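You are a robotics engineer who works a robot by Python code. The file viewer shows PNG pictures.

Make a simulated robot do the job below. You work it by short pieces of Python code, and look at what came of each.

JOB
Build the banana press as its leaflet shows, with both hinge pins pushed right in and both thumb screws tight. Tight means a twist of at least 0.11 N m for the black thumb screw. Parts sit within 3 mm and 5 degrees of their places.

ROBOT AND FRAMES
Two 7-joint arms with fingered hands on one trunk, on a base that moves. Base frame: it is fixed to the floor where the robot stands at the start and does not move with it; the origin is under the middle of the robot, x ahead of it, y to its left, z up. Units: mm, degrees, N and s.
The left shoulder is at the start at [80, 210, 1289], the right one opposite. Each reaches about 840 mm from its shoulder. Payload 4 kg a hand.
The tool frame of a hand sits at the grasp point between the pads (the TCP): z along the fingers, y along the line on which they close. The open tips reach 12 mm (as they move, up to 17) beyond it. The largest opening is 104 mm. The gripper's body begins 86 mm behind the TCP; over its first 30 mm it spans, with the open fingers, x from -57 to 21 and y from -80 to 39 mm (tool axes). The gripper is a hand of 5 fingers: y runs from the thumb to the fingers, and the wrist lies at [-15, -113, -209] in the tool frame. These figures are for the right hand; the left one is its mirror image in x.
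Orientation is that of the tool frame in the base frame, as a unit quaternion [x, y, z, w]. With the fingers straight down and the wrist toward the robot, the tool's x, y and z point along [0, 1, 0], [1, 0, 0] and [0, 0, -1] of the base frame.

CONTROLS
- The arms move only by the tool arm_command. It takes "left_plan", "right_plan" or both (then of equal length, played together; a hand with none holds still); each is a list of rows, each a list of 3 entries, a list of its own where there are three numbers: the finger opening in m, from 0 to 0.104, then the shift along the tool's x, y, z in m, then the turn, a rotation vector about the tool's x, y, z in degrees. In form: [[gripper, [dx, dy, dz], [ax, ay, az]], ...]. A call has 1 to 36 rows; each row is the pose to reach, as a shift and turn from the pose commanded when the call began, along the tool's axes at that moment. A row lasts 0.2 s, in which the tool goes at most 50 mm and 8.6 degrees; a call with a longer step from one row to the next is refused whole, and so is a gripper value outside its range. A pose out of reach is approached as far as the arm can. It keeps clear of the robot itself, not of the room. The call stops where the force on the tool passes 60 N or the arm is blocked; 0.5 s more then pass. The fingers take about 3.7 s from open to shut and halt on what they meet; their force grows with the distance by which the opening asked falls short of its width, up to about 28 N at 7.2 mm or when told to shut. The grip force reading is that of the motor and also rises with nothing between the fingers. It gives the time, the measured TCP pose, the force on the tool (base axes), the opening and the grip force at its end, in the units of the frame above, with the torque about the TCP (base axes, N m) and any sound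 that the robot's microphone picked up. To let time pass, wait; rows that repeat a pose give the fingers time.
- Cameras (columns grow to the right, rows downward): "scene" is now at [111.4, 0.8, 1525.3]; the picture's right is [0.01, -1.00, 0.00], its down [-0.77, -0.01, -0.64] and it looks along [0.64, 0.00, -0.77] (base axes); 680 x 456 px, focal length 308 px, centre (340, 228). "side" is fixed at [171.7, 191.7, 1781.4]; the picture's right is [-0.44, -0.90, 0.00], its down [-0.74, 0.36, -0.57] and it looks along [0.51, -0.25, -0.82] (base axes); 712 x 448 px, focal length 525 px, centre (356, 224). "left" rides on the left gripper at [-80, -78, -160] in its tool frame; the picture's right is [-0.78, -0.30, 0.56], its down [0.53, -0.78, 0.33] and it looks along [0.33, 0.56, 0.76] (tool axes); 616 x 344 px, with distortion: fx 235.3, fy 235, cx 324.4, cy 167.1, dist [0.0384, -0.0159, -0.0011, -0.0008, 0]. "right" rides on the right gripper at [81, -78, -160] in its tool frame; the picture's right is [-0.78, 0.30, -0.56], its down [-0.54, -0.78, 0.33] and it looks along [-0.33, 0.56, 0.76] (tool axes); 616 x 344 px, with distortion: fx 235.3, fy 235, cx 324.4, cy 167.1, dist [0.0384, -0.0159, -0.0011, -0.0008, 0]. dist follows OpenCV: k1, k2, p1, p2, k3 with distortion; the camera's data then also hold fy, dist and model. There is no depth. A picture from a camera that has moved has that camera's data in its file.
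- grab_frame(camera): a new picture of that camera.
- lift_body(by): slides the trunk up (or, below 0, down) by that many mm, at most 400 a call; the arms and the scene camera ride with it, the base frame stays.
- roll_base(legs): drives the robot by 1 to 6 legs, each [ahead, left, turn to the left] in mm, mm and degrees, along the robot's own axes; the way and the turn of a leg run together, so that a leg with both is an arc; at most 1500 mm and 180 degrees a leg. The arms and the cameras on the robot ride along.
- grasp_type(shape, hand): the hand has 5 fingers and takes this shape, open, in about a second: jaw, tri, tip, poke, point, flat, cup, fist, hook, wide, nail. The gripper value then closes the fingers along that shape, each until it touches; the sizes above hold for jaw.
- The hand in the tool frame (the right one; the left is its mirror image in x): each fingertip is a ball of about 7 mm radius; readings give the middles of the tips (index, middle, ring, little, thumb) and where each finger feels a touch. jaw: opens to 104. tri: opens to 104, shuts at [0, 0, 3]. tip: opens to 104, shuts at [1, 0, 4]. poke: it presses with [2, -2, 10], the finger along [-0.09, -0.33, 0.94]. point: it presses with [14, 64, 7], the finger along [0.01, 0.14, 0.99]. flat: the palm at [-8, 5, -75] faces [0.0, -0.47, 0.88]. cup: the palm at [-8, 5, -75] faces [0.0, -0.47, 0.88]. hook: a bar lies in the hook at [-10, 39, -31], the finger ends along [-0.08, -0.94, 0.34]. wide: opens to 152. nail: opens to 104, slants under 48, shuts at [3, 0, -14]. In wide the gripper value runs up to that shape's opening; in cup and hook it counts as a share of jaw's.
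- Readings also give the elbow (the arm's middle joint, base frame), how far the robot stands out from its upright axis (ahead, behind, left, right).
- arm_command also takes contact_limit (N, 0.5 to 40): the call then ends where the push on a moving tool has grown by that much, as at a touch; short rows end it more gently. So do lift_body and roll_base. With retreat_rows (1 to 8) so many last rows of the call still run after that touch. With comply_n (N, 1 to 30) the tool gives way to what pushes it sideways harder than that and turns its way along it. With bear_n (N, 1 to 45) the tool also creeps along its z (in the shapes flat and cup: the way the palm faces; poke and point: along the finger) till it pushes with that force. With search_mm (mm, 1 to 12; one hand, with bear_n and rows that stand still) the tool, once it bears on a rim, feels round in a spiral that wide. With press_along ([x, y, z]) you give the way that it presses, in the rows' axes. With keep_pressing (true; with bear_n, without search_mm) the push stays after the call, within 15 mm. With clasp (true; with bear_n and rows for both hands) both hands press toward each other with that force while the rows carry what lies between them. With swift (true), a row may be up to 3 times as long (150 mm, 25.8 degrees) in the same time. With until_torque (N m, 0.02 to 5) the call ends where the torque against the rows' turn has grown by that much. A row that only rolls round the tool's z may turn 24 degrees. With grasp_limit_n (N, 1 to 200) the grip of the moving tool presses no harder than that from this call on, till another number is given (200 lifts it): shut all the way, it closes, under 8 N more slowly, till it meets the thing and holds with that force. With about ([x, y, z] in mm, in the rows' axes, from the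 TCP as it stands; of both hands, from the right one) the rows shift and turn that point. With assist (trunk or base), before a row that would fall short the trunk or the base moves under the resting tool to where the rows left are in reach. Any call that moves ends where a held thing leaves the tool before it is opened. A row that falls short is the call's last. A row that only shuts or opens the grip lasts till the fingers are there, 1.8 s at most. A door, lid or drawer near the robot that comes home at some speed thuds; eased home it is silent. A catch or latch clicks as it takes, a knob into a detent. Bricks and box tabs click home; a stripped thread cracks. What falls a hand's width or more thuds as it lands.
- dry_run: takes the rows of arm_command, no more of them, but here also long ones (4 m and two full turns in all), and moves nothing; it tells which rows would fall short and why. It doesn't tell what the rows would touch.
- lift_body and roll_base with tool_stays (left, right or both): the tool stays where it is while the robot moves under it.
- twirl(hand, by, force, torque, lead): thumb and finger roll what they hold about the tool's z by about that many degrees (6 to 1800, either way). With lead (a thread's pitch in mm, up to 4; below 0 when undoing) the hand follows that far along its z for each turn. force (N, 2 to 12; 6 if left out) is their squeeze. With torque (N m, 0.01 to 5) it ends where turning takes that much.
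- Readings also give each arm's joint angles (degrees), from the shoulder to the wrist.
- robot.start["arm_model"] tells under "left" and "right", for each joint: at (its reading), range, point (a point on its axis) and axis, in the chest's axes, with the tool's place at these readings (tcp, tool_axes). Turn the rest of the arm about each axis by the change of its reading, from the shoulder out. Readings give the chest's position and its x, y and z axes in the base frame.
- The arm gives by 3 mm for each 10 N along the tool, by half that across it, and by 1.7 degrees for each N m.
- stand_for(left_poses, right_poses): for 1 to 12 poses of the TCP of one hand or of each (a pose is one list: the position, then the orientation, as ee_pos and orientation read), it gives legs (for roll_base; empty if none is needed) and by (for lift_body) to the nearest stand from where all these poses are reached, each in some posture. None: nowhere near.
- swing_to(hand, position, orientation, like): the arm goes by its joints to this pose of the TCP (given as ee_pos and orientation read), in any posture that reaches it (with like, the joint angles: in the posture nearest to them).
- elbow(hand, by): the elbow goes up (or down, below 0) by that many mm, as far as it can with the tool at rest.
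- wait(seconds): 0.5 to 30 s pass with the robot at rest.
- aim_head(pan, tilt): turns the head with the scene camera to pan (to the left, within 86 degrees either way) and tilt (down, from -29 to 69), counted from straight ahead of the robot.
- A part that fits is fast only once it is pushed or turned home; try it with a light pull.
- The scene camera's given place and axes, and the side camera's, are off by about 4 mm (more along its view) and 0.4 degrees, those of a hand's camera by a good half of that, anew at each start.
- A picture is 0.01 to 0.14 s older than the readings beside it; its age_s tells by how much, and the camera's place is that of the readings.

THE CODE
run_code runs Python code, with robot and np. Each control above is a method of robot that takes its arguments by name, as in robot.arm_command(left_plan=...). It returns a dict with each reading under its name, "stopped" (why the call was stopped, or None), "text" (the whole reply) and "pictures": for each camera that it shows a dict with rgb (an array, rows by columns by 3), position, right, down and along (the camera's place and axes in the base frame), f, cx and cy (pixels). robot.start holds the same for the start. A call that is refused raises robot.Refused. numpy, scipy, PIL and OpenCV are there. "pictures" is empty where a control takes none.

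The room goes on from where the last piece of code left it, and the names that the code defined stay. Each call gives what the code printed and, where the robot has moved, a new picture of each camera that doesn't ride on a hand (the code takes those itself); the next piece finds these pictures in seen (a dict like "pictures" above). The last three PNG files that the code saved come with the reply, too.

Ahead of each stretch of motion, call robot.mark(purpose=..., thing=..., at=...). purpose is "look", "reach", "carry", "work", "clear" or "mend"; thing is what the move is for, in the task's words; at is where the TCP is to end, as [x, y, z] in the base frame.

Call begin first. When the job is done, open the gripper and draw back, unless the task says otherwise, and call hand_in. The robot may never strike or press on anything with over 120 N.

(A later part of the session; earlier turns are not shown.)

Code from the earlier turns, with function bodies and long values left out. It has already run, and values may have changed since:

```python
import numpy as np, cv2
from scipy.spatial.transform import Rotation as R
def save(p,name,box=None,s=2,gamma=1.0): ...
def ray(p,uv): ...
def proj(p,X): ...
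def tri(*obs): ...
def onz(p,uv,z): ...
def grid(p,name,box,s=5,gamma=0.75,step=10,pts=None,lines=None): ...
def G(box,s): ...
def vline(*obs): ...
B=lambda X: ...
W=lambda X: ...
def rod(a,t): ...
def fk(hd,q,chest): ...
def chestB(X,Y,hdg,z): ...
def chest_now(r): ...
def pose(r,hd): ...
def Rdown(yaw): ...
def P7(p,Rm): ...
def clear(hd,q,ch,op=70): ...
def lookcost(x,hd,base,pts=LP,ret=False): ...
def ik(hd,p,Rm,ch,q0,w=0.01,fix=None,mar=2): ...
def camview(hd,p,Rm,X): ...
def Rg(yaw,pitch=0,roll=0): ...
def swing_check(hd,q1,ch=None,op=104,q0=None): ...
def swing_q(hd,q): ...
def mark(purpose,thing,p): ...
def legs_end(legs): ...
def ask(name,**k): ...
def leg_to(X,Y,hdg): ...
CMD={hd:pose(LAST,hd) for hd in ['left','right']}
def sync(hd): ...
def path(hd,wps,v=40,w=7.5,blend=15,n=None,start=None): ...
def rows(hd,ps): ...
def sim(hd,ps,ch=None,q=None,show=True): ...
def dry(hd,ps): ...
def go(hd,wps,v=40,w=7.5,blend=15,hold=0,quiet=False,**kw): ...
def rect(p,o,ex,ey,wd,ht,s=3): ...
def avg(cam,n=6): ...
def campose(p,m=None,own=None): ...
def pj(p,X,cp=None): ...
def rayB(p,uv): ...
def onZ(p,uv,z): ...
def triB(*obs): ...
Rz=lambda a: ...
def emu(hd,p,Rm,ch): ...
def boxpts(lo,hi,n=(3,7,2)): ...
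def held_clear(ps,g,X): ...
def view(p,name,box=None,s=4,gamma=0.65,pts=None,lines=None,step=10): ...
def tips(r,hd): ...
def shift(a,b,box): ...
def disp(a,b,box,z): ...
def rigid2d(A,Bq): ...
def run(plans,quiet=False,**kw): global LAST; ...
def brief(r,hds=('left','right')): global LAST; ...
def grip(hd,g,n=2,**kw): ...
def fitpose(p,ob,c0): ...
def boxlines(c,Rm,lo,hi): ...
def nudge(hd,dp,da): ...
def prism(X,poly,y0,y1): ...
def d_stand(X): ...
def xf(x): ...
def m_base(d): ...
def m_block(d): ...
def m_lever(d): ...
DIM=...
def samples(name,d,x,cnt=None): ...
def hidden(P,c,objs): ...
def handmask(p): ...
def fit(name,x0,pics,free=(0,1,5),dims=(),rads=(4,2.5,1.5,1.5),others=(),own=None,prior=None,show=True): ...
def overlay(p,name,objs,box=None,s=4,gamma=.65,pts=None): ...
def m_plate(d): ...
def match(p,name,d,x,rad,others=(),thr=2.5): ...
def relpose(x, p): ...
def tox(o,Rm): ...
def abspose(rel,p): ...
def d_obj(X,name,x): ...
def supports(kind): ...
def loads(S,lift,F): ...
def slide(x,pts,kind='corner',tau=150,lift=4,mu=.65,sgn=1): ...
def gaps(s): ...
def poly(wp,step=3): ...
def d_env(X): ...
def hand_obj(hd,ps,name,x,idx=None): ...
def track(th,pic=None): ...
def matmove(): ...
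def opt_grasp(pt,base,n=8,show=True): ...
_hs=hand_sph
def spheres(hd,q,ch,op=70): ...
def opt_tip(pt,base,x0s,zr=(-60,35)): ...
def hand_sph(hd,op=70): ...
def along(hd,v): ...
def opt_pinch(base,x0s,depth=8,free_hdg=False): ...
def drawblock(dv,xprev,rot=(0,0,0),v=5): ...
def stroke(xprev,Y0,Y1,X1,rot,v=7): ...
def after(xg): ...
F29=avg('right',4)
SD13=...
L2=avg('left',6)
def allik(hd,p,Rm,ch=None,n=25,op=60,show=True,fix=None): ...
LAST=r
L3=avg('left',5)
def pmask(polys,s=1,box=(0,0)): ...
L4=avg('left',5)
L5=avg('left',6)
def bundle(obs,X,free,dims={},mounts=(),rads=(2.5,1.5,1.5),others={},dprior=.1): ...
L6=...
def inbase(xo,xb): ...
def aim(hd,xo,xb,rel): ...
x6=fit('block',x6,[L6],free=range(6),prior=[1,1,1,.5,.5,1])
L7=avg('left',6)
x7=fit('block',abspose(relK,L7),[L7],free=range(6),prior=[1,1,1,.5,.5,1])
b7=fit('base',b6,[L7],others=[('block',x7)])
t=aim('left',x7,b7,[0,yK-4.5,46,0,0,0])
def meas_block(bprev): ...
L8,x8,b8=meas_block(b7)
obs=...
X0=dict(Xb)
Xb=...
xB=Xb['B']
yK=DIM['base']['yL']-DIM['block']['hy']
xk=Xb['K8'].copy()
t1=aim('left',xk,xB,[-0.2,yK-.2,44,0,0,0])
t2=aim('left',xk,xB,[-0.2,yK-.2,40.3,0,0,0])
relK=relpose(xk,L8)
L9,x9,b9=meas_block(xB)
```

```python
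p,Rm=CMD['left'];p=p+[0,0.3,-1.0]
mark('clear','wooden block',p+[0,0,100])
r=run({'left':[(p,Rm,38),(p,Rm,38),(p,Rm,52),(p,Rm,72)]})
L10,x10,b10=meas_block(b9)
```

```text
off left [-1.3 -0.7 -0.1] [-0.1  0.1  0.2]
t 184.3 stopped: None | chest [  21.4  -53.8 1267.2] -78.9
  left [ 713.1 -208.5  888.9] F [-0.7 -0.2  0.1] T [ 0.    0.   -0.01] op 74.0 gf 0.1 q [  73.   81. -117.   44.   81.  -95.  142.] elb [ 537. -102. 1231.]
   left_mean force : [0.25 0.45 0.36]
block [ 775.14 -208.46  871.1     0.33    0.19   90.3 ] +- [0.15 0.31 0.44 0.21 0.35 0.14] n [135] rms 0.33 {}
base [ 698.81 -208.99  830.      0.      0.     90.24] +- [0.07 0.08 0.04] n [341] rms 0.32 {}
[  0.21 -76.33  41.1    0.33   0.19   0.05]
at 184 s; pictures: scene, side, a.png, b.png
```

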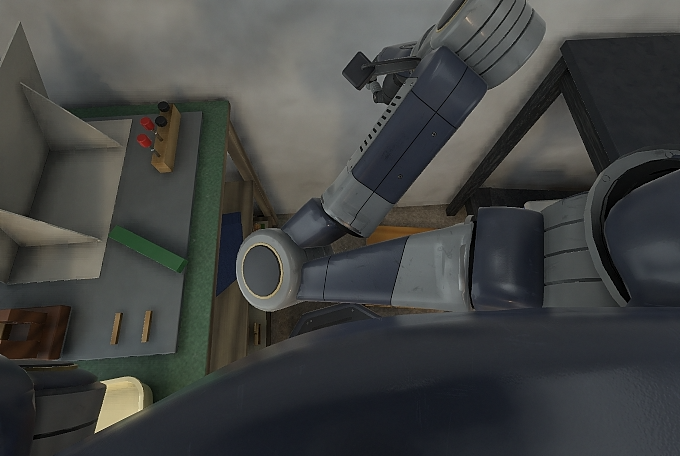

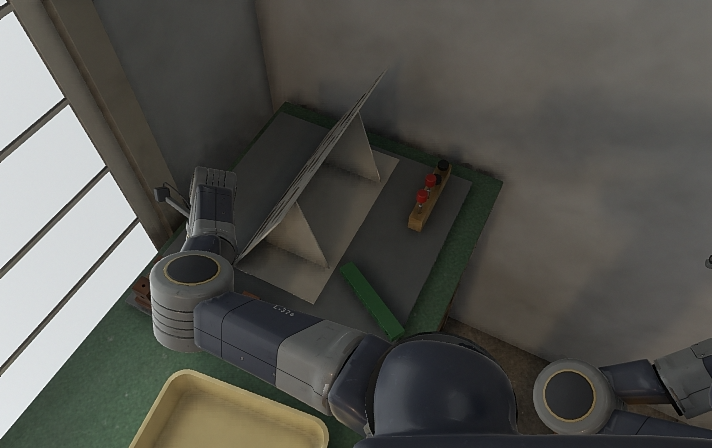

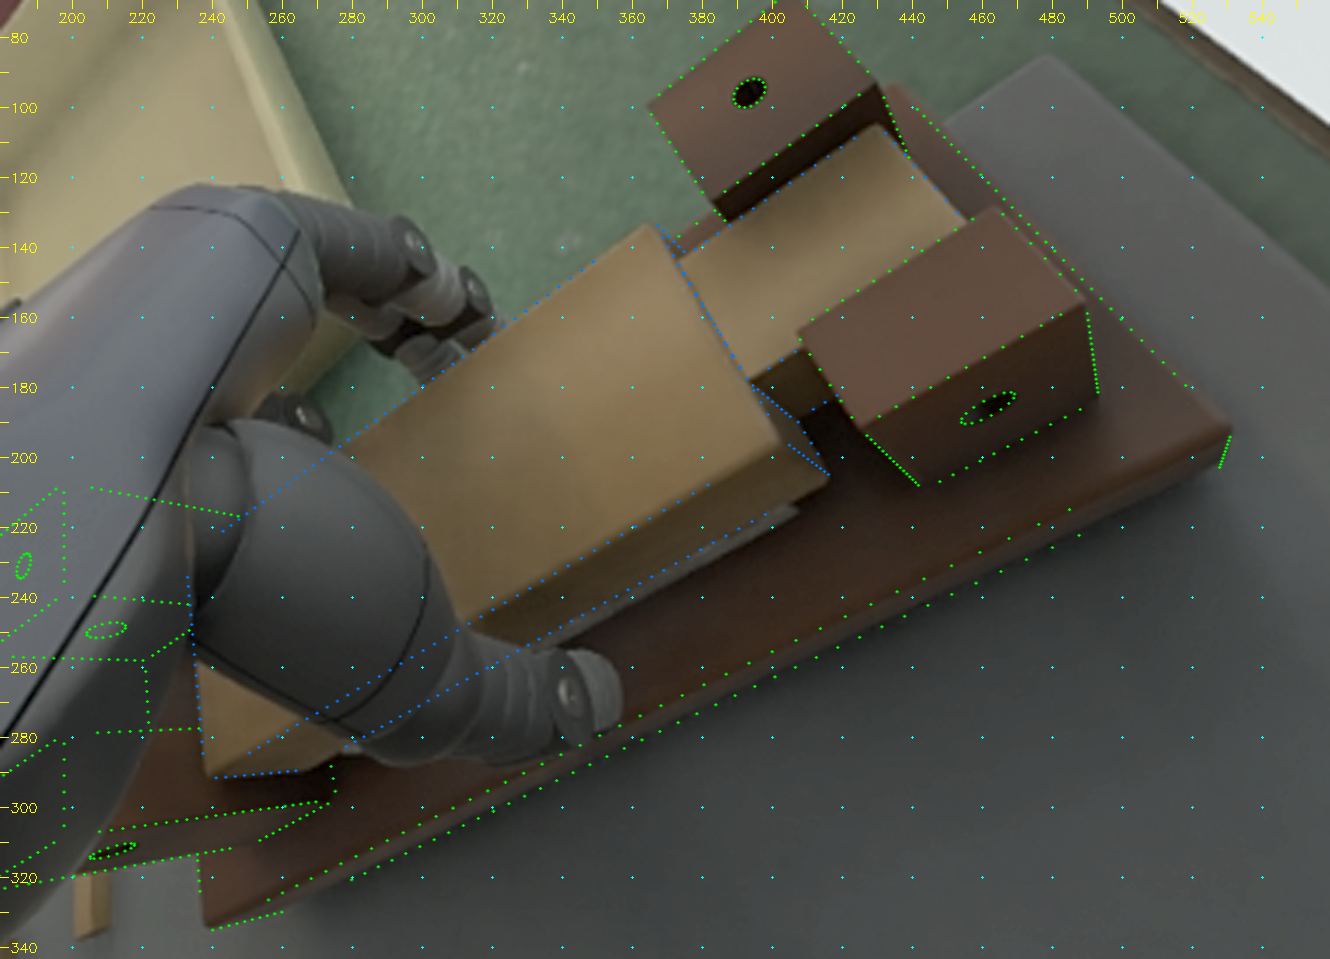

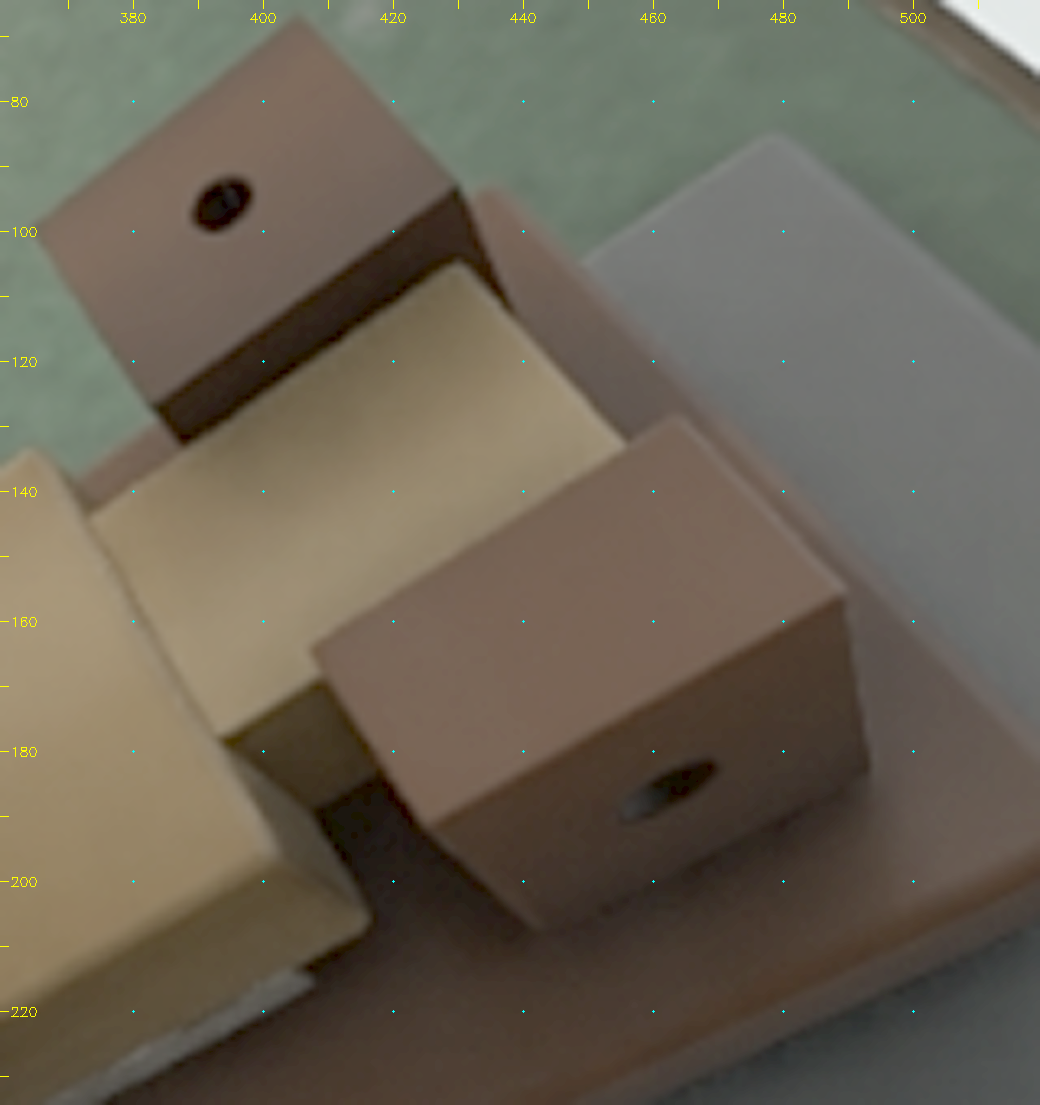

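```python
SC16=avg('scene',10);SD16=avg('side',10)
view(SC16,'a.png',(125,92,190,180),11,step=5,gamma=.55)
view(L2,'b.png',(275,112,345,208),10,step=5,gamma=.55)
def redc(p,box):
    a=np.asarray(p['rgb'],float)[box[1]:box[3],box[0]:box[2]];w=np.clip(((a[...,0]-a[...,1])/(a[...,0]+a[...,1]+5)-.15)/.3,0,1);v,u=np.indices(w.shape);return np.array([(w*u).sum()/w.sum()+box[0],(w*v).sum()/w.sum()+box[1]]),w.sum()
c=[redc(SC16,(134,132,155,151)),redc(SD16,(413,188,430,205)),redc(L2,(286,168,308,188))];print(c)
print(triB((SC16,c[0][0]),(SD16,c[1][0]),(L2,c[2][0])))
c=[redc(SC16,(136,113,158,132)),redc(SD16,(422,171,438,188))];print(c)
print(triB((SC16,c[0][0]),(SD16,c[1][0])))
```

```text
[(array([143.735, 140.201]), np.float64(129.80781608944596)), (array([421.616, 195.963]), np.float64(135.8152361120843)), (array([296.911, 178.214]), np.float64(163.596076978136))]
(array([ 420.826, -588.876,  926.196]), array([ 0.5,  0.4, -0.1,  0.5, -0.8, -0.5]))
[(array([147.041, 123.313]), np.float64(123.16006366025778)), (array([430.435, 180.267]), np.float64(135.56078685089915))]
(array([ 419.941, -633.744,  928.889]), array([ 0. , -0.2, -0.1,  0.2]))
at 184 s; pictures: a.png, b.png
```

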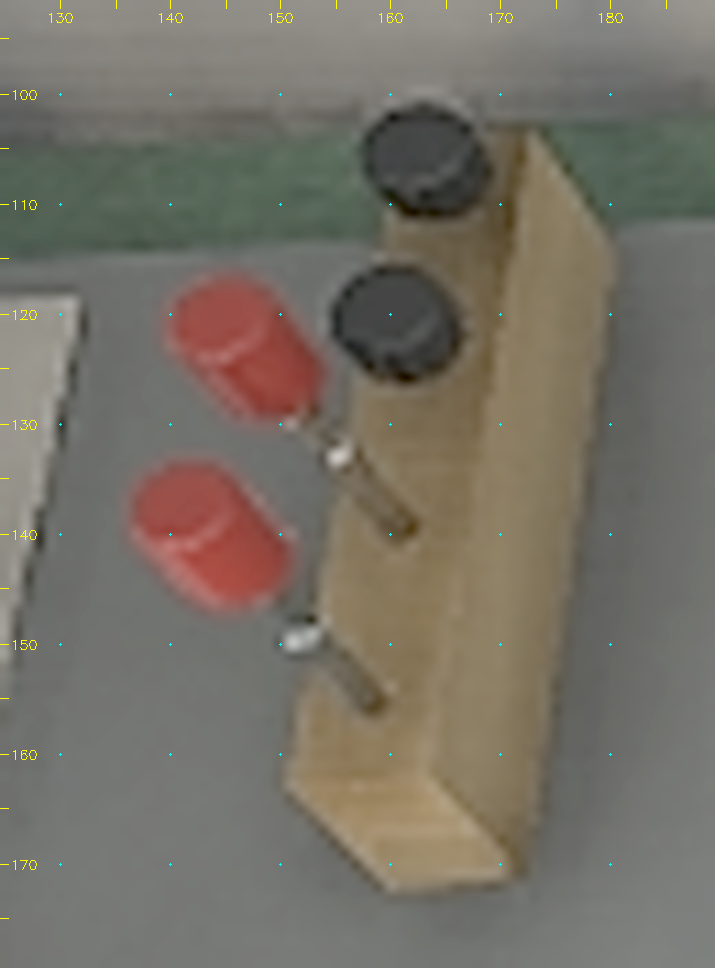

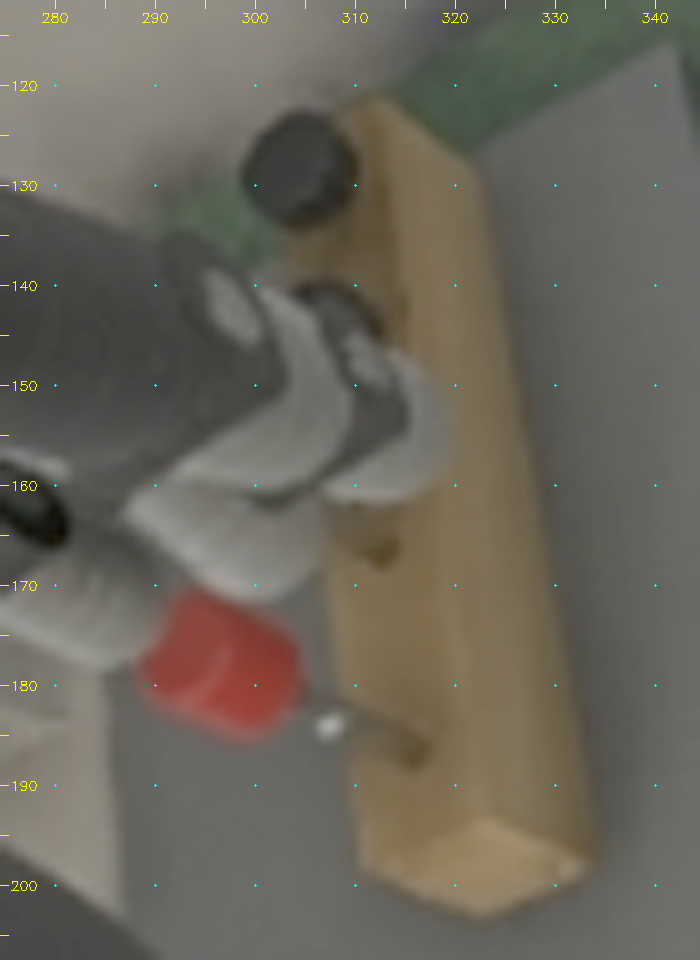

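```python
def tool_ray(p,uv,hd='left'):
    o,d=rayB(p,uv);t,Rm=pose(p['rd'],hd);return Rm.T@(o-t),Rm.T@d
for p,uv in ((L10,(315,153)),(L10,(297,139)),(L9,(318,158)),(L9,(300,141))):
    o,d=tool_ray(p,uv);print((o+d*(-17-o[0])/d[0]).round())
for p,uv in ((L10,(342,267)),(L9,(338,254)),(L9,(300,240))):
    o,d=tool_ray(p,uv);print('th',(o+d*(-10-o[0])/d[0]).round())
def fine(op,shape='tri'):
    o=op/2+7;S=[]
    def chain(P,n=5):
        P=np.array(P,float)
        for a,b in zip(P[:-1],P[1:]): S.extend(np.linspace(a,b,n))
    xs=(-8.5,8.5) if shape=='tri' else (-1,)
    for x in xs: chain([[x,o,4,7.5],[x*1.05-(3 if x==-1 else 0),o*.85+16,-12,8],[x*1.1-(6 if x==-1 else 0),o*.55+30,-36,10],[np.sign(x)*10,27,-78,14]])
    chain([[0,-o,3,8.5],[-1,-o*.85-15,-18,10],[-3,-o*.5-27,-45,16],[-2,-38,-78,20]])
    for x in ((25,41) if shape=='tri' else (10,26,42)): chain([[x,-7,-56,8],[x,-5,-42,8],[x+2,16,-43,10],[x+4,24,-80,14]])
    return np.vstack([S,_hs('left',op)[13:]])
def d_cyl(X,c,r,z0,z1):
    a=np.hypot(X[:,0]-c[0],X[:,1]-c[1])-r;b=np.maximum(z0-X[:,2],X[:,2]-z1);return np.hypot(np.maximum(a,0),np.maximum(b,0))+np.minimum(np.maximum(a,b),0)
def d_box(X,lo,hi):
    q=np.maximum(np.array(lo)-X,X-np.array(hi));return np.linalg.norm(np.maximum(q,0),axis=1)+np.minimum(q.max(1),0)
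PIN=[np.array([420.8,-588.9,926.2]),np.array([420.5,-635.5,926.2])];SCR=[np.array([420.5,-682,880.]),np.array([420.5,-728.5,880.])]
def d_rack(X,pins=(1,),scr=(0,1)):
    return np.min([d_box(X,[406,-750,830],[436,-570,864])]+[d_cyl(X,PIN[i],10.7,915,937) for i in pins]+[d_cyl(X,PIN[i],4,860,920) for i in pins]+[d_cyl(X,SCR[i],12,872,888) for i in scr],0)
def fclear(p,Rm,op,fn,shape='tri'):
    S=fine(op,shape);return (fn(p+S[:,:3]@Rm.T)-S[:,3]).min()
ch=chest_now(LAST)
for yaw in (-30,-50,-70,-90,-110,-130,-150):
    Rm=Rg(yaw,0,50);p=PIN[0]-Rm@[0,0,3.5];print('yaw',yaw,'rack',fclear(p,Rm,33,d_rack).round(1))
    for q3 in (-90,-60,-30):
        o=allik('left',p,Rm,n=6,show=False,fix={2:q3});o=[q for q in o if q[5]<0]
        if o: print('   ',o[0].round(),clear('left',o[0],ch,33).min(0).round(),fk('left',o[0],ch)[2][3].round())
```

```text
[-17.  42. -13.]
[-17.  45. -35.]
[-17.  36. -12.]
[-17.  44. -33.]
th [-10. -49. -18.]
th [-10. -41. -19.]
th [-10. -36. -54.]
yaw -30 rack 0.7
yaw -50 rack -11.0
    [ 10.  68. -90.  42.  20. -96.  50.] [111. 451. 134.  83.] [ 360. -341. 1154.]
    [  7.  58. -60.  42. -10. -97.  40.] [111. 451. 134.  83.] [ 335. -319. 1098.]
    [ -1.  51. -30.  42. -36. -94.  31.] [111. 451. 134.  83.] [ 289. -306. 1064.]
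yaw -70 rack -10.9
    [ 24.  62. -90.  65.   6. -91.  41.] [100. 433. 153.  83.] [ 411. -294. 1127.]
    [ 19.  46. -60.  65. -21. -88.  24.] [117. 457. 153.  83.] [ 361. -261. 1051.]
    [  5.  37. -30.  65. -40. -82.  13.] [117. 457. 153.  83.] [ 299. -246. 1017.]
yaw -90 rack -3.2
    [ 39.  55. -90.  80.  -5. -77.  25.] [ 91. 412. 162.  83.] [ 442. -231. 1093.]
    [ 31.  35. -60.  80. -24. -72.   5.] [124. 465. 162.  83.] [ 364. -197. 1014.]
    [ 14.  26. -30.  80. -34. -66.  -7.] [124. 465. 162.  83.] [ 299. -189.  989.]
yaw -110 rack 2.8
    [ 55.  47. -90.  89.  -5. -56.   4.] [122. 404. 172.  83.] [ 451. -162. 1063.]
    [ 45.  26. -60.  89. -11. -53. -23.] [122. 465. 172.  83.] [ 354. -143.  993.]
    [ 25.  18. -30.  89. -14. -50. -37.] [122. 465. 172.  83.] [ 296. -146.  977.]
yaw -130 rack 8.7
    [ 67.  46. -90.  91.  18. -36. -31.] [115. 398. 186.  83.] [ 457. -114. 1058.]
    [ 57.  25. -60.  91.  22. -44. -63.] [115. 458. 186.  83.] [ 356. -116.  990.]
    [ 36.  17. -30.  91.  21. -48. -77.] [115. 458. 186.  83.] [ 301. -130.  975.]
yaw -150 rack 16.2
    [ 71.  52. -90.  85.  71. -29. -86.] [ 80. 378. 192.  83.] [ 477. -101. 1080.]
    [  63.   31.  -60.   85.   58.  -49. -100.] [ 83. 416. 192.  83.] [ 387. -112. 1004.]
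    [  44.   22.  -30.   85.   50.  -58. -109.] [ 83. 416. 192.  83.] [ 328. -137.  983.]
at 184 s; pictures: none, as the robot has not moved
```

```python
bO,bR=xf(xB);D=DIM['base'];HL=bO+bR@[D['xo'],D['yL'],D['hL']];HT=bO+bR@[D['xo'],D['yT'],D['hT']];nY=bR[:,0];print(HL,HT,nY)
def Ry(b): return R.from_euler('y',b,degrees=True).as_matrix()
for nm,H in (('low',HL),('tall',HT)):
  for be in (-15,0,20,40):
    Rm=Ry(be)@Rg(0.2,0,-40)
    for dist in (105,10):
        p=H+nY*dist-Rm@[0,0,3.5];o=[q for q in allik('left',p,Rm,n=14,show=False) if q[5]<0]
        print(nm,be,dist,'wrist',(p+Rm@[15,-113,-209]).round(),[ (q.round().tolist(),clear('left',q,ch,25).min(0)[[0,1,3]].round().tolist()) for q in (o[:1]+o[-1:])])
```

```text
[ 805.028 -163.245  888.714] [ 604.708 -163.998  913.309] [-0.004  1.     0.   ]
low -15 105 wrist [ 655.   89. 1007.] [([-95.0, -37.0, -145.0, 53.0, 44.0, -68.0, -42.0], [233.0, 62.0, 46.0]), ([-57.0, -39.0, 137.0, 53.0, 86.0, -47.0, -30.0], [261.0, 62.0, 46.0])]
low -15 10 wrist [ 656.   -6. 1007.] [([105.0, 29.0, -25.0, 62.0, 66.0, -45.0, -20.0], [172.0, 62.0, 46.0]), ([-55.0, -42.0, 109.0, 62.0, 90.0, -28.0, -14.0], [172.0, 62.0, 46.0])]
low 0 105 wrist [ 691.   89. 1042.] [([-94.0, -44.0, -145.0, 48.0, 28.0, -74.0, -27.0], [216.0, 56.0, 42.0]), ([-61.0, -46.0, 136.0, 48.0, 77.0, -55.0, -11.0], [261.0, 56.0, 42.0])]
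low 0 10 wrist [ 691.   -6. 1042.] [([105.0, 38.0, -30.0, 57.0, 58.0, -54.0, -0.0], [173.0, 55.0, 42.0]), ([-65.0, -45.0, 124.0, 57.0, 73.0, -45.0, 5.0], [173.0, 55.0, 42.0])]
low 20 105 wrist [ 750.   89. 1071.] [([-90.0, -58.0, -145.0, 28.0, 9.0, -79.0, -13.0], [214.0, 46.0, 36.0]), ([-72.0, -59.0, 140.0, 28.0, 72.0, -69.0, -1.0], [263.0, 46.0, 36.0])]
low 20 10 wrist [ 751.   -6. 1071.] [([105.0, 81.0, -127.0, 40.0, 159.0, -39.0, -0.0], [175.0, 46.0, 36.0]), ([-77.0, -55.0, 134.0, 40.0, 69.0, -63.0, 14.0], [175.0, 46.0, 36.0])]
low 40 105 wrist [ 816.   89. 1079.] []
low 40 10 wrist [ 816.   -6. 1079.] []
tall -15 105 wrist [ 455.   89. 1032.] [([-96.0, -1.0, -145.0, 98.0, 61.0, -80.0, -32.0], [246.0, 263.0, 70.0]), ([17.0, -4.0, 98.0, 98.0, 65.0, -76.0, -30.0], [246.0, 263.0, 70.0])]
tall -15 10 wrist [ 455.   -6. 1032.] [([105.0, -9.0, -4.0, 106.0, 56.0, -64.0, -23.0], [152.0, 262.0, 70.0]), ([-6.0, -51.0, 57.0, 106.0, 64.0, -13.0, 20.0], [152.0, 262.0, 70.0])]
tall 0 105 wrist [ 491.   89. 1066.] [([-97.0, -10.0, -145.0, 98.0, 46.0, -92.0, -18.0], [246.0, 256.0, 67.0]), ([-6.0, -20.0, 106.0, 98.0, 64.0, -74.0, -5.0], [246.0, 256.0, 67.0])]
tall 0 10 wrist [ 491.   -6. 1066.] [([105.0, -0.0, -8.0, 106.0, 44.0, -77.0, -3.0], [153.0, 256.0, 67.0]), ([5.0, -9.0, 85.0, 106.0, 49.0, -70.0, 3.0], [153.0, 256.0, 67.0])]
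tall 20 105 wrist [ 550.   89. 1096.] [([-98.0, -22.0, -145.0, 91.0, 28.0, -108.0, -7.0], [246.0, 247.0, 61.0]), ([-26.0, -32.0, 117.0, 91.0, 63.0, -85.0, 15.0], [246.0, 247.0, 61.0])]
tall 20 10 wrist [ 550.   -6. 1096.] [([105.0, 13.0, -13.0, 98.0, 38.0, -93.0, 15.0], [153.0, 246.0, 61.0]), ([-31.0, -28.0, 108.0, 98.0, 55.0, -78.0, 29.0], [153.0, 246.0, 61.0])]
tall 40 105 wrist [ 616.   89. 1104.] [([-34.0, -64.0, 88.0, 77.0, 95.0, -73.0, 31.0], [247.0, 226.0, 56.0]), ([-42.0, -40.0, 125.0, 77.0, 64.0, -98.0, 27.0], [247.0, 226.0, 56.0])]
tall 40 10 wrist [ 616.   -6. 1104.] [([105.0, 26.0, -19.0, 85.0, 41.0, -105.0, 29.0], [155.0, 225.0, 56.0]), ([-49.0, -37.0, 120.0, 85.0, 61.0, -92.0, 40.0], [155.0, 225.0, 56.0])]
at 184 s; pictures: none, as the robot has not moved
```

```python
xL=fit('lever',[428,-373,830,0,0,62],[SD16,SC16],dims=('l','w'))
def q3range(p,Rm,ch,seed,op=30,mar=5):
    ok=[]
    for q3 in range(-130,41,10):
        s=np.array(seed,float);s[2]=q3;q,e=ik('left',p,Rm,ch,s,fix={2:q3},mar=mar)
        if e<.5 and abs(q[2]-q3)<2 and clear('left',q,ch,op).min(0)[:3].min()>25: ok.append(q)
    return ok
Rpk=Rg(-130,0,50);Rin=Rg(.2,0,-40)
T={'pin1':(PIN[0],Rpk,[20,50,-60,60,20,-40,-50]),'pin1up':(PIN[0]+[0,0,70],Rpk,[20,50,-60,60,20,-40,-50]),'pin2':(PIN[1],Rpk,[20,50,-60,60,20,-40,-50]),
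'low0':(HL+nY*110+[0,0,10],Rin,[70,50,-60,50,70,-50,0]),'low1':(HL+nY*10,Rin,[70,50,-60,50,70,-50,0]),'tall0':(HT+nY*110+[0,0,20],Rin,[70,30,-60,90,70,-70,0]),'tall1':(HT+nY*10,Rin,[70,30,-60,90,70,-70,0]),
'lev':(np.array([428,-373,845.]),Rg(-118),[20,50,-60,90,20,-80,-50]),'levp':(np.array([682,-209,917.]),Rg(-90),[50,50,-60,70,20,-60,-50])}
for h in (-60,-50,-40,-30):
    c=chestB(20.5,-53.5,h,1266);print('heading',h)
    for k,(p,Rm,s) in T.items():
        ok=q3range(p,Rm,c,s);print('  ',k,[round(q[2]) for q in ok[:1]+ok[-1:]],ok[len(ok)//2].round() if ok else None)
```

```text
lever [ 430.24 -371.25  830.      0.      0.     60.32] +- [1.36 1.29 0.2 ] n [184, 126] rms 0.23 {'l': (90.91, 0.43), 'w': (15.04, 0.16)}
heading -60
   pin1 [-130, 40] [ 15.  33. -40.  74.  21. -40. -64.]
   pin1up [-130, 40] [ 15.  38. -40.  81.  22. -51. -60.]
   pin2 [-130, 40] [  8.  41. -40.  61.  23. -35. -61.]
   low0 [-119, 40] [ 79.  37. -10.  56.  50. -62.  -7.]
   low1 [-120, 40] [ 82.  38. -40.  58.  55. -46.  12.]
   tall0 [-19, 40] [ 74.   3.  10. 106.  45. -83.  -4.]
   tall1 [-38, 40] [ 62.  -3.  -0. 108.  35. -66.   9.]
   lev [-130, 40] [ 43.  22. -40.  83.  46. -81. -61.]
   levp [-130, 40] [ 71.  46. -40.  65.  61. -85. -63.]
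heading -50
   pin1 [-130, 40] [  0.  40. -40.  62.  25. -36. -63.]
   pin1up [-130, 40] [  2.  45. -40.  70.  25. -47. -60.]
   pin2 [-130, 40] [ -7.  49. -40.  47.  29. -30. -62.]
   low0 [-120, 40] [ 78.  42. -40.  55.  63. -50.   4.]
   low1 [-120, 40] [ 66.  41. -40.  55.  53. -42.  17.]
   tall0 [-38, 40] [ 65.   2.  -0. 107.  42. -77.   2.]
   tall1 [-50, 40] [ 43.  -1.  -0. 106.  30. -62.  17.]
   lev [-130, 40] [ 27.  29. -40.  74.  50. -77. -58.]
   levp [-130, 40] [ 55.  49. -40.  60.  62. -81. -61.]
heading -40
   pin1 [-130, 40] [-14.  48. -40.  50.  31. -31. -66.]
   pin1up [-130, 40] [-12.  52. -40.  58.  30. -41. -62.]
   pin2 [-130, 40] [-22.  58. -40.  30.  41. -24. -72.]
   low0 [-120, 40] [ 62.  44. -40.  51.  62. -46.   7.]
   low1 [-120, 40] [ 49.  45. -40.  48.  54. -39.  20.]
   tall0 [-59, 40] [ 57.   4. -10. 105.  38. -72.   8.]
   tall1 [-129, 40] [ 64.   5. -40. 101.  25. -57.  27.]
   lev [-130, 40] [ 12.  37. -40.  64.  54. -73. -58.]
   levp [-129, 40] [ 39.  54. -40.  51.  63. -77. -61.]
heading -30
   pin1 [-130, 40] [-28.  56. -40.  33.  44. -25. -77.]
   pin1up [-130, 40] [-25.  59. -40.  43.  38. -36. -68.]
   pin2 [] None
   low0 [-119, 40] [ 45.  49. -40.  43.  64. -42.   8.]
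   low1 [-120, 40] [ 32.  51. -40.  37.  58. -34.  19.]
   tall0 [-129, 40] [ 66.  10. -40. 101.  36. -65.  18.]
   tall1 [-129, 40] [ 46.  12. -40.  95.  23. -54.  36.]
   lev [-130, 40] [ -3.  44. -40.  52.  59. -69. -61.]
   levp [-120, 40] [ 22.  60. -40.  37.  67. -73. -64.]
at 184 s; pictures: none, as the robot has not moved
```

```python
ch=chest_now(LAST);p0,R0_=CMD['left']
gp1=PIN[0]-Rpk@[0,0,3.5];pre1=gp1-Rpk@[0,0,55]+[0,0,12];print(gp1,pre1)
wps=[(p0+[0,0,45],R0_),(np.array([700,-180,1000.]),Rg(70)),(np.array([620,-150,1020.]),Rg(5),60),(np.array([490,-230,1010.]),Rg(-65,0,10),45),(np.array([400,-400,990.]),Rg(-115,0,35),33),(pre1,Rpk,33)]
ps=path('left',wps,v=45,w=8.2,blend=30);Q,cm,_=sim('left',ps)
for q,c,pp in zip(Q[::2],cm[::2],ps[::2]): print(pp[0].round(),q.round(),c.round())
qe,e=ik('left',pre1,Rpk,ch,[60,30,-55,91,20,-40,-50],fix={2:-55});print(qe.round())
for p,yaw in (([700,-180,1000.],80),([680,-100,1020.],60),([620,-100,1020.],30)):
    q,e=ik('left',np.array(p),Rg(yaw),ch,Q[5],w=.1);print(p,q.round(),round(e,1),swing_check('left',qe,ch,q0=q),np.array([fk('left',q+t*(qe-q),ch)[0] for t in np.linspace(0,1,6)]).round().tolist())
```

```text
[ 418.746 -587.177  928.45 ] [ 386.471 -560.094  975.803]
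sim rows 32 err 17.4 clear(stand,wall,rwall,bench) [ 59.  80. 213.  68.] q end [  48.  100. -133.  104.   -4.  -39.   60.]
[ 714. -208.  911.] [  74.   84. -116.   46.   81.  -97.  143.] [ 62.  80. 442.  68.]
[ 706. -191.  974.] [  83.   94. -115.   66.   80.  -97.  139.] [ 81. 108. 465. 131.]
[ 690. -176. 1003.] [  91.  101. -114.   83.   76.  -92.  132.] [ 83. 154. 489. 160.]
[ 670. -169. 1008.] [  98.  104. -114.   96.   70.  -85.  125.] [ 90. 190. 491. 165.]
[ 650. -161. 1012.] [ 106.  107. -114.  107.   64.  -76.  117.] [ 71. 203. 503. 169.]
[ 630. -154. 1017.] [ 106.  122. -126.  115.   63.  -53.  114.] [ 74. 220. 523. 174.]
[ 606. -159. 1019.] [ 106.  123. -129.  121.   52.  -47.  112.] [ 77. 245. 522. 169.]
[ 577. -177. 1017.] [ 106.  123. -130.  127.   40.  -44.  109.] [ 91. 276. 524. 164.]
[ 547. -195. 1014.] [ 106.  123. -132.  131.   30.  -40.  105.] [ 65. 311. 533. 161.]
[ 518. -213. 1012.] [ 106.  123. -132.  134.   22.  -35.   98.] [ 62. 346. 529. 159.]
[ 489. -235. 1009.] [ 106.  123. -131.  135.   19.  -28.   88.] [ 65. 375. 506. 159.]
[ 463. -282. 1004.] [ 100.  119. -130.  137.   11.  -32.   82.] [ 70. 379. 466. 161.]
[ 437. -331.  998.] [  87.  114. -132.  136.    6.  -39.   76.] [108. 348. 421. 155.]
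[ 411. -380.  992.] [  75.  110. -133.  132.    4.  -42.   70.] [144. 336. 376. 148.]
[ 396. -451.  985.] [  62.  106. -133.  123.    2.  -43.   65.] [157. 337. 312. 141.]
[ 388. -538.  978.] [  50.  101. -133.  108.   -2.  -40.   61.] [159. 349. 232. 132.]
[ 54.  19. -55. 104.  16. -55. -62.]
[700, -180, 1000.0] [  85.   97. -113.   69.   82. -100.  141.] 0.1 [-43. 116. 187.  33.] [[700.0, -180.0, 1000.0], [608.0, -315.0, 926.0], [505.0, -415.0, 901.0], [428.0, -488.0, 907.0], [388.0, -541.0, 937.0], [386.0, -560.0, 976.0]]
[680, -100, 1020.0] [ 105.  106. -114.   93.   75.  -87.  128.] 0.1 [-32. 174. 186.  90.] [[680.0, -100.0, 1020.0], [621.0, -273.0, 971.0], [539.0, -402.0, 961.0], [466.0, -491.0, 970.0], [415.0, -544.0, 981.0], [386.0, -560.0, 976.0]]
[620, -100, 1020.0] [ 105.  122. -129.  115.   67.  -63.  126.] 15.9 [-13. 224. 179.  90.] [[622.0, -107.0, 1012.0], [561.0, -291.0, 977.0], [481.0, -428.0, 990.0], [422.0, -517.0, 1020.0], [396.0, -561.0, 1025.0], [386.0, -560.0, 976.0]]
at 184 s; pictures: none, as the robot has not moved
```

```python
pa=np.array([705,-165,1030.]);qa,e=ik('left',pa,Rg(70),ch,Q[3],w=.1);print(qa.round(),e)
res=[]
for p in ([560,-150,1050],[500,-170,1060],[450,-200,1060],[520,-200,1120],[450,-260,1120],[560,-220,1170],[480,-300,1180]):
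  for yaw in (0,-30,-60):
    for rl in (0,20):
      for q3 in (-15,-35,-55):
        q,e=ik('left',np.array(p,float),Rg(yaw,0,rl),ch,[85,30,q3,120,35,-95,20],fix={2:q3},mar=4)
        if e<.5:
            c1=swing_check('left',q,ch,72,qa);c2=swing_check('left',qe,ch,72,q);res.append((min(c1[0],c2[0]),p,yaw,rl,q.round(),c1,c2,abs(q-qa).max().round(),abs(q-qe).max().round()))
res.sort(key=lambda a:-a[0])
for a in res[:12]: print(a)
```

```text
[  90.  102. -112.   76.   80.  -97.  132.] 0.020783148498536193
(np.float64(20.0), [450, -260, 1120], -30, 0, array([ 101.,   78.,  -61.,  140.,   65., -111.,   72.]), array([ 20., 129., 409., 174.]), array([ 72., 348., 199.,  90.]), np.float64(64.0), np.float64(134.0))
(np.float64(17.0), [480, -300, 1180], -30, 20, array([  84.,  110.,  -70.,  121.,   78., -111.,   75.]), array([ 17., 129., 365., 187.]), array([ 78., 312., 199.,  90.]), np.float64(57.0), np.float64(137.0))
(np.float64(11.0), [480, -300, 1180], 0, 0, array([  88.,  111.,  -69.,  121.,   84., -111.,  109.]), array([ 11., 129., 380., 187.]), array([ 74., 313., 199.,  90.]), np.float64(44.0), np.float64(171.0))
(np.float64(10.0), [450, -260, 1120], -60, 20, array([  97.,   75.,  -61.,  143.,   59., -111.,   38.]), array([ 10., 129., 398., 169.]), array([ 83., 345., 199.,  90.]), np.float64(94.0), np.float64(100.0))
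(np.float64(3.0), [450, -260, 1120], -60, 0, array([ 103.,   58.,  -47.,  136.,   69., -110.,   25.]), array([  3., 129., 404., 153.]), array([ 69., 380., 199.,  90.]), np.float64(107.0), np.float64(87.0))
(np.float64(3.0), [480, -300, 1180], -30, 0, array([  93.,   90.,  -55.,  126.,   73., -110.,   70.]), array([  3., 129., 387., 187.]), array([ 76., 324., 199.,  90.]), np.float64(62.0), np.float64(133.0))
(np.float64(2.0), [450, -260, 1120], -60, 0, array([ 102.,   57.,  -46.,  136.,   69., -111.,   25.]), array([  2., 129., 403., 154.]), array([ 69., 380., 199.,  90.]), np.float64(107.0), np.float64(87.0))
(np.float64(-0.0), [480, -300, 1180], -60, 0, array([  91.,   72.,  -41.,  123.,   73., -111.,   30.]), array([ -0., 129., 380., 177.]), array([ 62., 342., 199.,  90.]), np.float64(102.0), np.float64(92.0))
(np.float64(-4.0), [480, -300, 1180], -60, 0, array([103.,  84., -52., 123.,  83., -95.,  34.]), array([ -4., 129., 403., 179.]), array([ 58., 344., 199.,  90.]), np.float64(99.0), np.float64(96.0))
(np.float64(-5.0), [480, -300, 1180], -60, 20, array([  91.,   89.,  -55.,  128.,   69., -108.,   37.]), array([ -5., 129., 379., 187.]), array([ 79., 322., 199.,  90.]), np.float64(95.0), np.float64(100.0))
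(np.float64(-16.0), [560, -150, 1050], -60, 20, array([ 103.,   22.,  -24.,  131.,   33., -110.,  -42.]), array([-14., 129., 401.,  92.]), array([-16., 297., 199.,  90.]), np.float64(175.0), np.float64(55.0))
at 184 s; pictures: none, as the robot has not moved
```

```python
for pa,yaw in (([720,-230,1130],45),([700,-250,1170],30),([660,-270,1180],20)):
    ps=path('left',[(p0+[0,0,50],R0_),(np.array([725,-215,1060.]),Rg((90+yaw)/2)),(np.array(pa,float),Rg(yaw),40)],v=42,w=8,blend=25);Q,cm,_=sim('left',ps)
    for qa in (Q[-1],ik('left',ps[-1][0],ps[-1][1],ch,Q[-1],fix={2:-85})[0]):
        print(qa.round(),'direct',swing_check('left',qe,ch,60,qa))
        for p,Rm,q3 in (([440,-400,1170],Rg(-70,0,20),-65),([400,-480,1120],Rg(-110,0,35),-65),([370,-530,1060],Rg(-130,0,50),-65)):
            q,e=ik('left',np.array(p,float),Rm,ch,[70,60,q3,110,45,-90,0],fix={2:q3},mar=4);print('    via',q.round(),round(e,1),swing_check('left',q,ch,60,qa),swing_check('left',qe,ch,60,q))
```

```text
sim rows 8 err 0.0 clear(stand,wall,rwall,bench) [ 61.  80. 430.  67.] q end [  88.  113. -104.   76.   81.  -94.  109.]
[  88.  113. -104.   76.   81.  -94.  109.] direct [-27. 141. 200.  90.]
    via [  72.   93.  -65.  119.   63. -101.   41.] 0.0 [ 12. 141. 328. 271.] [118. 313. 204.  90.]
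    via [ 62.  65. -65. 120.  40. -89.  -6.] 0.0 [-12. 141. 270. 215.] [121. 350. 204.  90.]
    via [ 60.  35. -65. 117.  21. -70. -45.] 0.0 [-25. 141. 234. 126.] [151. 451. 204.  90.]
[  89.   98.  -85.   76.   61. -108.  104.] direct [-28. 141. 204.  90.]
    via [  72.   93.  -65.  119.   63. -101.   41.] 0.0 [ 33. 141. 335. 287.] [118. 313. 204.  90.]
    via [ 62.  65. -65. 120.  40. -89.  -6.] 0.0 [ -9. 141. 270. 237.] [121. 350. 204.  90.]
    via [ 60.  35. -65. 117.  21. -70. -45.] 0.0 [-18. 141. 234. 126.] [151. 451. 204.  90.]
sim rows 10 err 0.0 clear(stand,wall,rwall,bench) [ 61.  80. 414.  66.] q end [ 92. 118. -98.  83.  82. -91.  98.]
[ 92. 118. -98.  83.  82. -91.  98.] direct [-14. 154. 200.  90.]
    via [  72.   93.  -65.  119.   63. -101.   41.] 0.0 [ 33. 154. 341. 301.] [118. 313. 204.  90.]
    via [ 62.  65. -65. 120.  40. -89.  -6.] 0.0 [-11. 154. 270. 244.] [121. 350. 204.  90.]
    via [ 60.  35. -65. 117.  21. -70. -45.] 0.0 [-12. 154. 234. 126.] [151. 451. 204.  90.]
[  92.  106.  -85.   83.   69. -102.   95.] direct [-14. 154. 204.  90.]
    via [  72.   93.  -65.  119.   63. -101.   41.] 0.0 [ 47. 154. 341. 315.] [118. 313. 204.  90.]
    via [ 62.  65. -65. 120.  40. -89.  -6.] 0.0 [ -6. 154. 270. 244.] [121. 350. 204.  90.]
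    via [ 60.  35. -65. 117.  21. -70. -45.] 0.0 [-13. 154. 234. 126.] [151. 451. 204.  90.]
sim rows 11 err 0.0 clear(stand,wall,rwall,bench) [ 61.  80. 401.  67.] q end [ 94. 121. -94.  92.  84. -90.  96.]
[ 94. 121. -94.  92.  84. -90.  96.] direct [-10. 192. 200.  90.]
    via [  72.   93.  -65.  119.   63. -101.   41.] 0.0 [ 43. 192. 341. 312.] [118. 313. 204.  90.]
    via [ 62.  65. -65. 120.  40. -89.  -6.] 0.0 [  2. 192. 270. 244.] [121. 350. 204.  90.]
    via [ 60.  35. -65. 117.  21. -70. -45.] 0.0 [ -8. 192. 234. 126.] [151. 451. 204.  90.]
[ 94. 112. -85.  92.  75. -98.  94.] direct [-11. 191. 204.  90.]
    via [  72.   93.  -65.  119.   63. -101.   41.] 0.0 [ 51. 192. 341. 319.] [118. 313. 204.  90.]
    via [ 62.  65. -65. 120.  40. -89.  -6.] 0.0 [  8. 192. 270. 244.] [121. 350. 204.  90.]
    via [ 60.  35. -65. 117.  21. -70. -45.] 0.0 [ -4. 192. 234. 126.] [151. 451. 204.  90.]
at 184 s; pictures: none, as the robot has not moved
```

```python
ps=path('left',[(p0+[0,0,55],R0_),(np.array([715,-215,1080.]),Rg(60),60),(np.array([650,-270,1175.]),Rg(20,0,5),45),(np.array([540,-330,1180.]),Rg(-20,0,12),33),(np.array([440,-400,1160.]),Rg(-60,0,20),33)],v=46,w=8.3,blend=30);Q,cm,_=sim('left',ps)
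for q,c,pp in zip(Q[::2],cm[::2],ps[::2]): print(pp[0].round(),q.round(),c.round())
print(swing_check('left',qe,ch,40,Q[-1]));x=dry('left',ps)
```

```text
sim rows 21 err 0.0 clear(stand,wall,rwall,bench) [ 62.  80. 348.  69.] q end [ 75. 122. -85. 118.  79. -79.  62.]
[ 714. -208.  911.] [  74.   84. -116.   46.   81.  -97.  143.] [ 62.  80. 442.  69.]
[ 715. -210.  991.] [  79.   95. -114.   60.   82. -100.  137.] [ 81.  92. 444. 148.]
[ 714. -215. 1065.] [  84.  105. -110.   72.   81.  -99.  126.] [103. 120. 451. 222.]
[ 694. -233. 1111.] [  87.  112. -105.   81.   81.  -97.  115.] [ 97. 168. 423. 268.]
[ 668. -255. 1149.] [  89.  117. -100.   87.   82.  -95.  104.] [ 85. 188. 399. 307.]
[ 637. -277. 1175.] [ 91. 121. -94.  94.  84. -93.  93.] [ 79. 213. 382. 333.]
[ 593. -301. 1178.] [ 90. 123. -90. 102.  84. -91.  87.] [ 69. 252. 370. 335.]
[ 550. -325. 1179.] [ 89. 123. -86. 108.  85. -88.  80.] [ 67. 295. 366. 336.]
[ 509. -352. 1174.] [ 85. 123. -84. 113.  83. -85.  74.] [ 73. 340. 368. 331.]
[ 470. -379. 1166.] [ 80. 123. -84. 116.  81. -82.  67.] [ 91. 360. 371. 322.]
[ 440. -400. 1160.] [ 75. 122. -85. 118.  79. -79.  62.] [114. 357. 348. 316.]
[112. 314. 199.  90.]
dry: every row is in reach
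left fingertips at the last pose, as now bent (base frame): [[631.0, -73.0, 1153.0], [637.0, -60.0, 1158.0], [588.0, -45.0, 1221.0], [591.0, -36.0, 1232.0], [552.0, -33.0, 1156.0]]
at 184 s; pictures: scene, side
```

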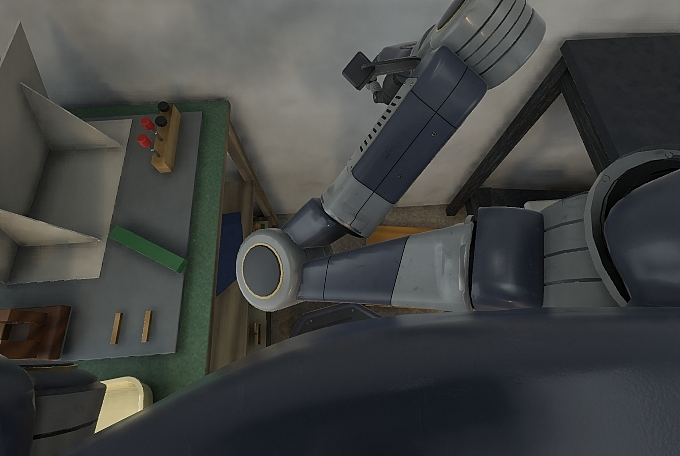

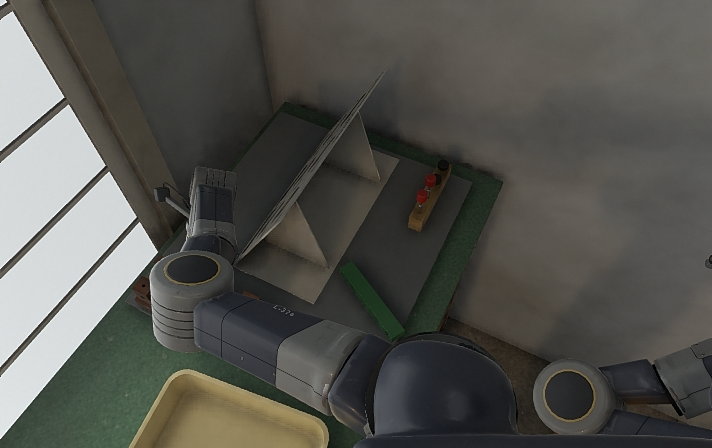

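```python
mark('reach','first hinge pin',gp1)
r=run({'left':ps});qa=np.array(r['left_joint angles']);ch=chest_now(r)
L11=avg('left',4);SD17=avg('side',6)
pre1=gp1-Rpk@[0,0,60]+[0,0,15];qe,e=ik('left',pre1,Rpk,ch,qe,fix={2:-68})
c=swing_check('left',qe,ch,40);cr=[round(fclear(*fk('left',qa+t*(qe-qa),ch)[:2],33,lambda X:d_rack(X,(0,1)))) for t in np.linspace(0,1,12)];print(qe.round(),c,cr)
if not r['stopped'] and c.min()>60 and min(cr)>35:
    r=swing_q('left',qe);sync('left')
    L12=avg('left',6);view(L12,'a.png',None,2.2,step=20,pts=np.array(PIN+SCR))
```

```text
off left [ 0.4 -0.  -1.5] [ 0.3 -0.1  0.3]
t 189.6 stopped: None | chest [  19.8  -54.3 1267.9] -78.9
  left [ 440.4 -400.  1158.5] F [0.2 0.9 0.6] T [0.03 0.02 0.04] op 32.3 gf 0.1 q [  71.  101.  -73.  118.   66. -100.   56.] elb [ 534. -113. 1319.]
[ 63.  25. -68. 105.  17. -55. -54.] [112. 315. 214. 104.] [260, 235, 212, 190, 170, 150, 131, 112, 93, 75, 59, 50]
t 192.8 stopped: None | chest [  19.4  -54.5 1268.1] -78.9
  left [ 383.4 -558.5  981.3] F [-0.   0.6  0.1] T [-0.01 -0.02  0.  ] op 32.3 gf 0.1 q [ 66.  29. -74. 106.  17. -54. -49.] elb [ 382. -104. 1004.]
at 193 s; pictures: scene, side, a.png
```

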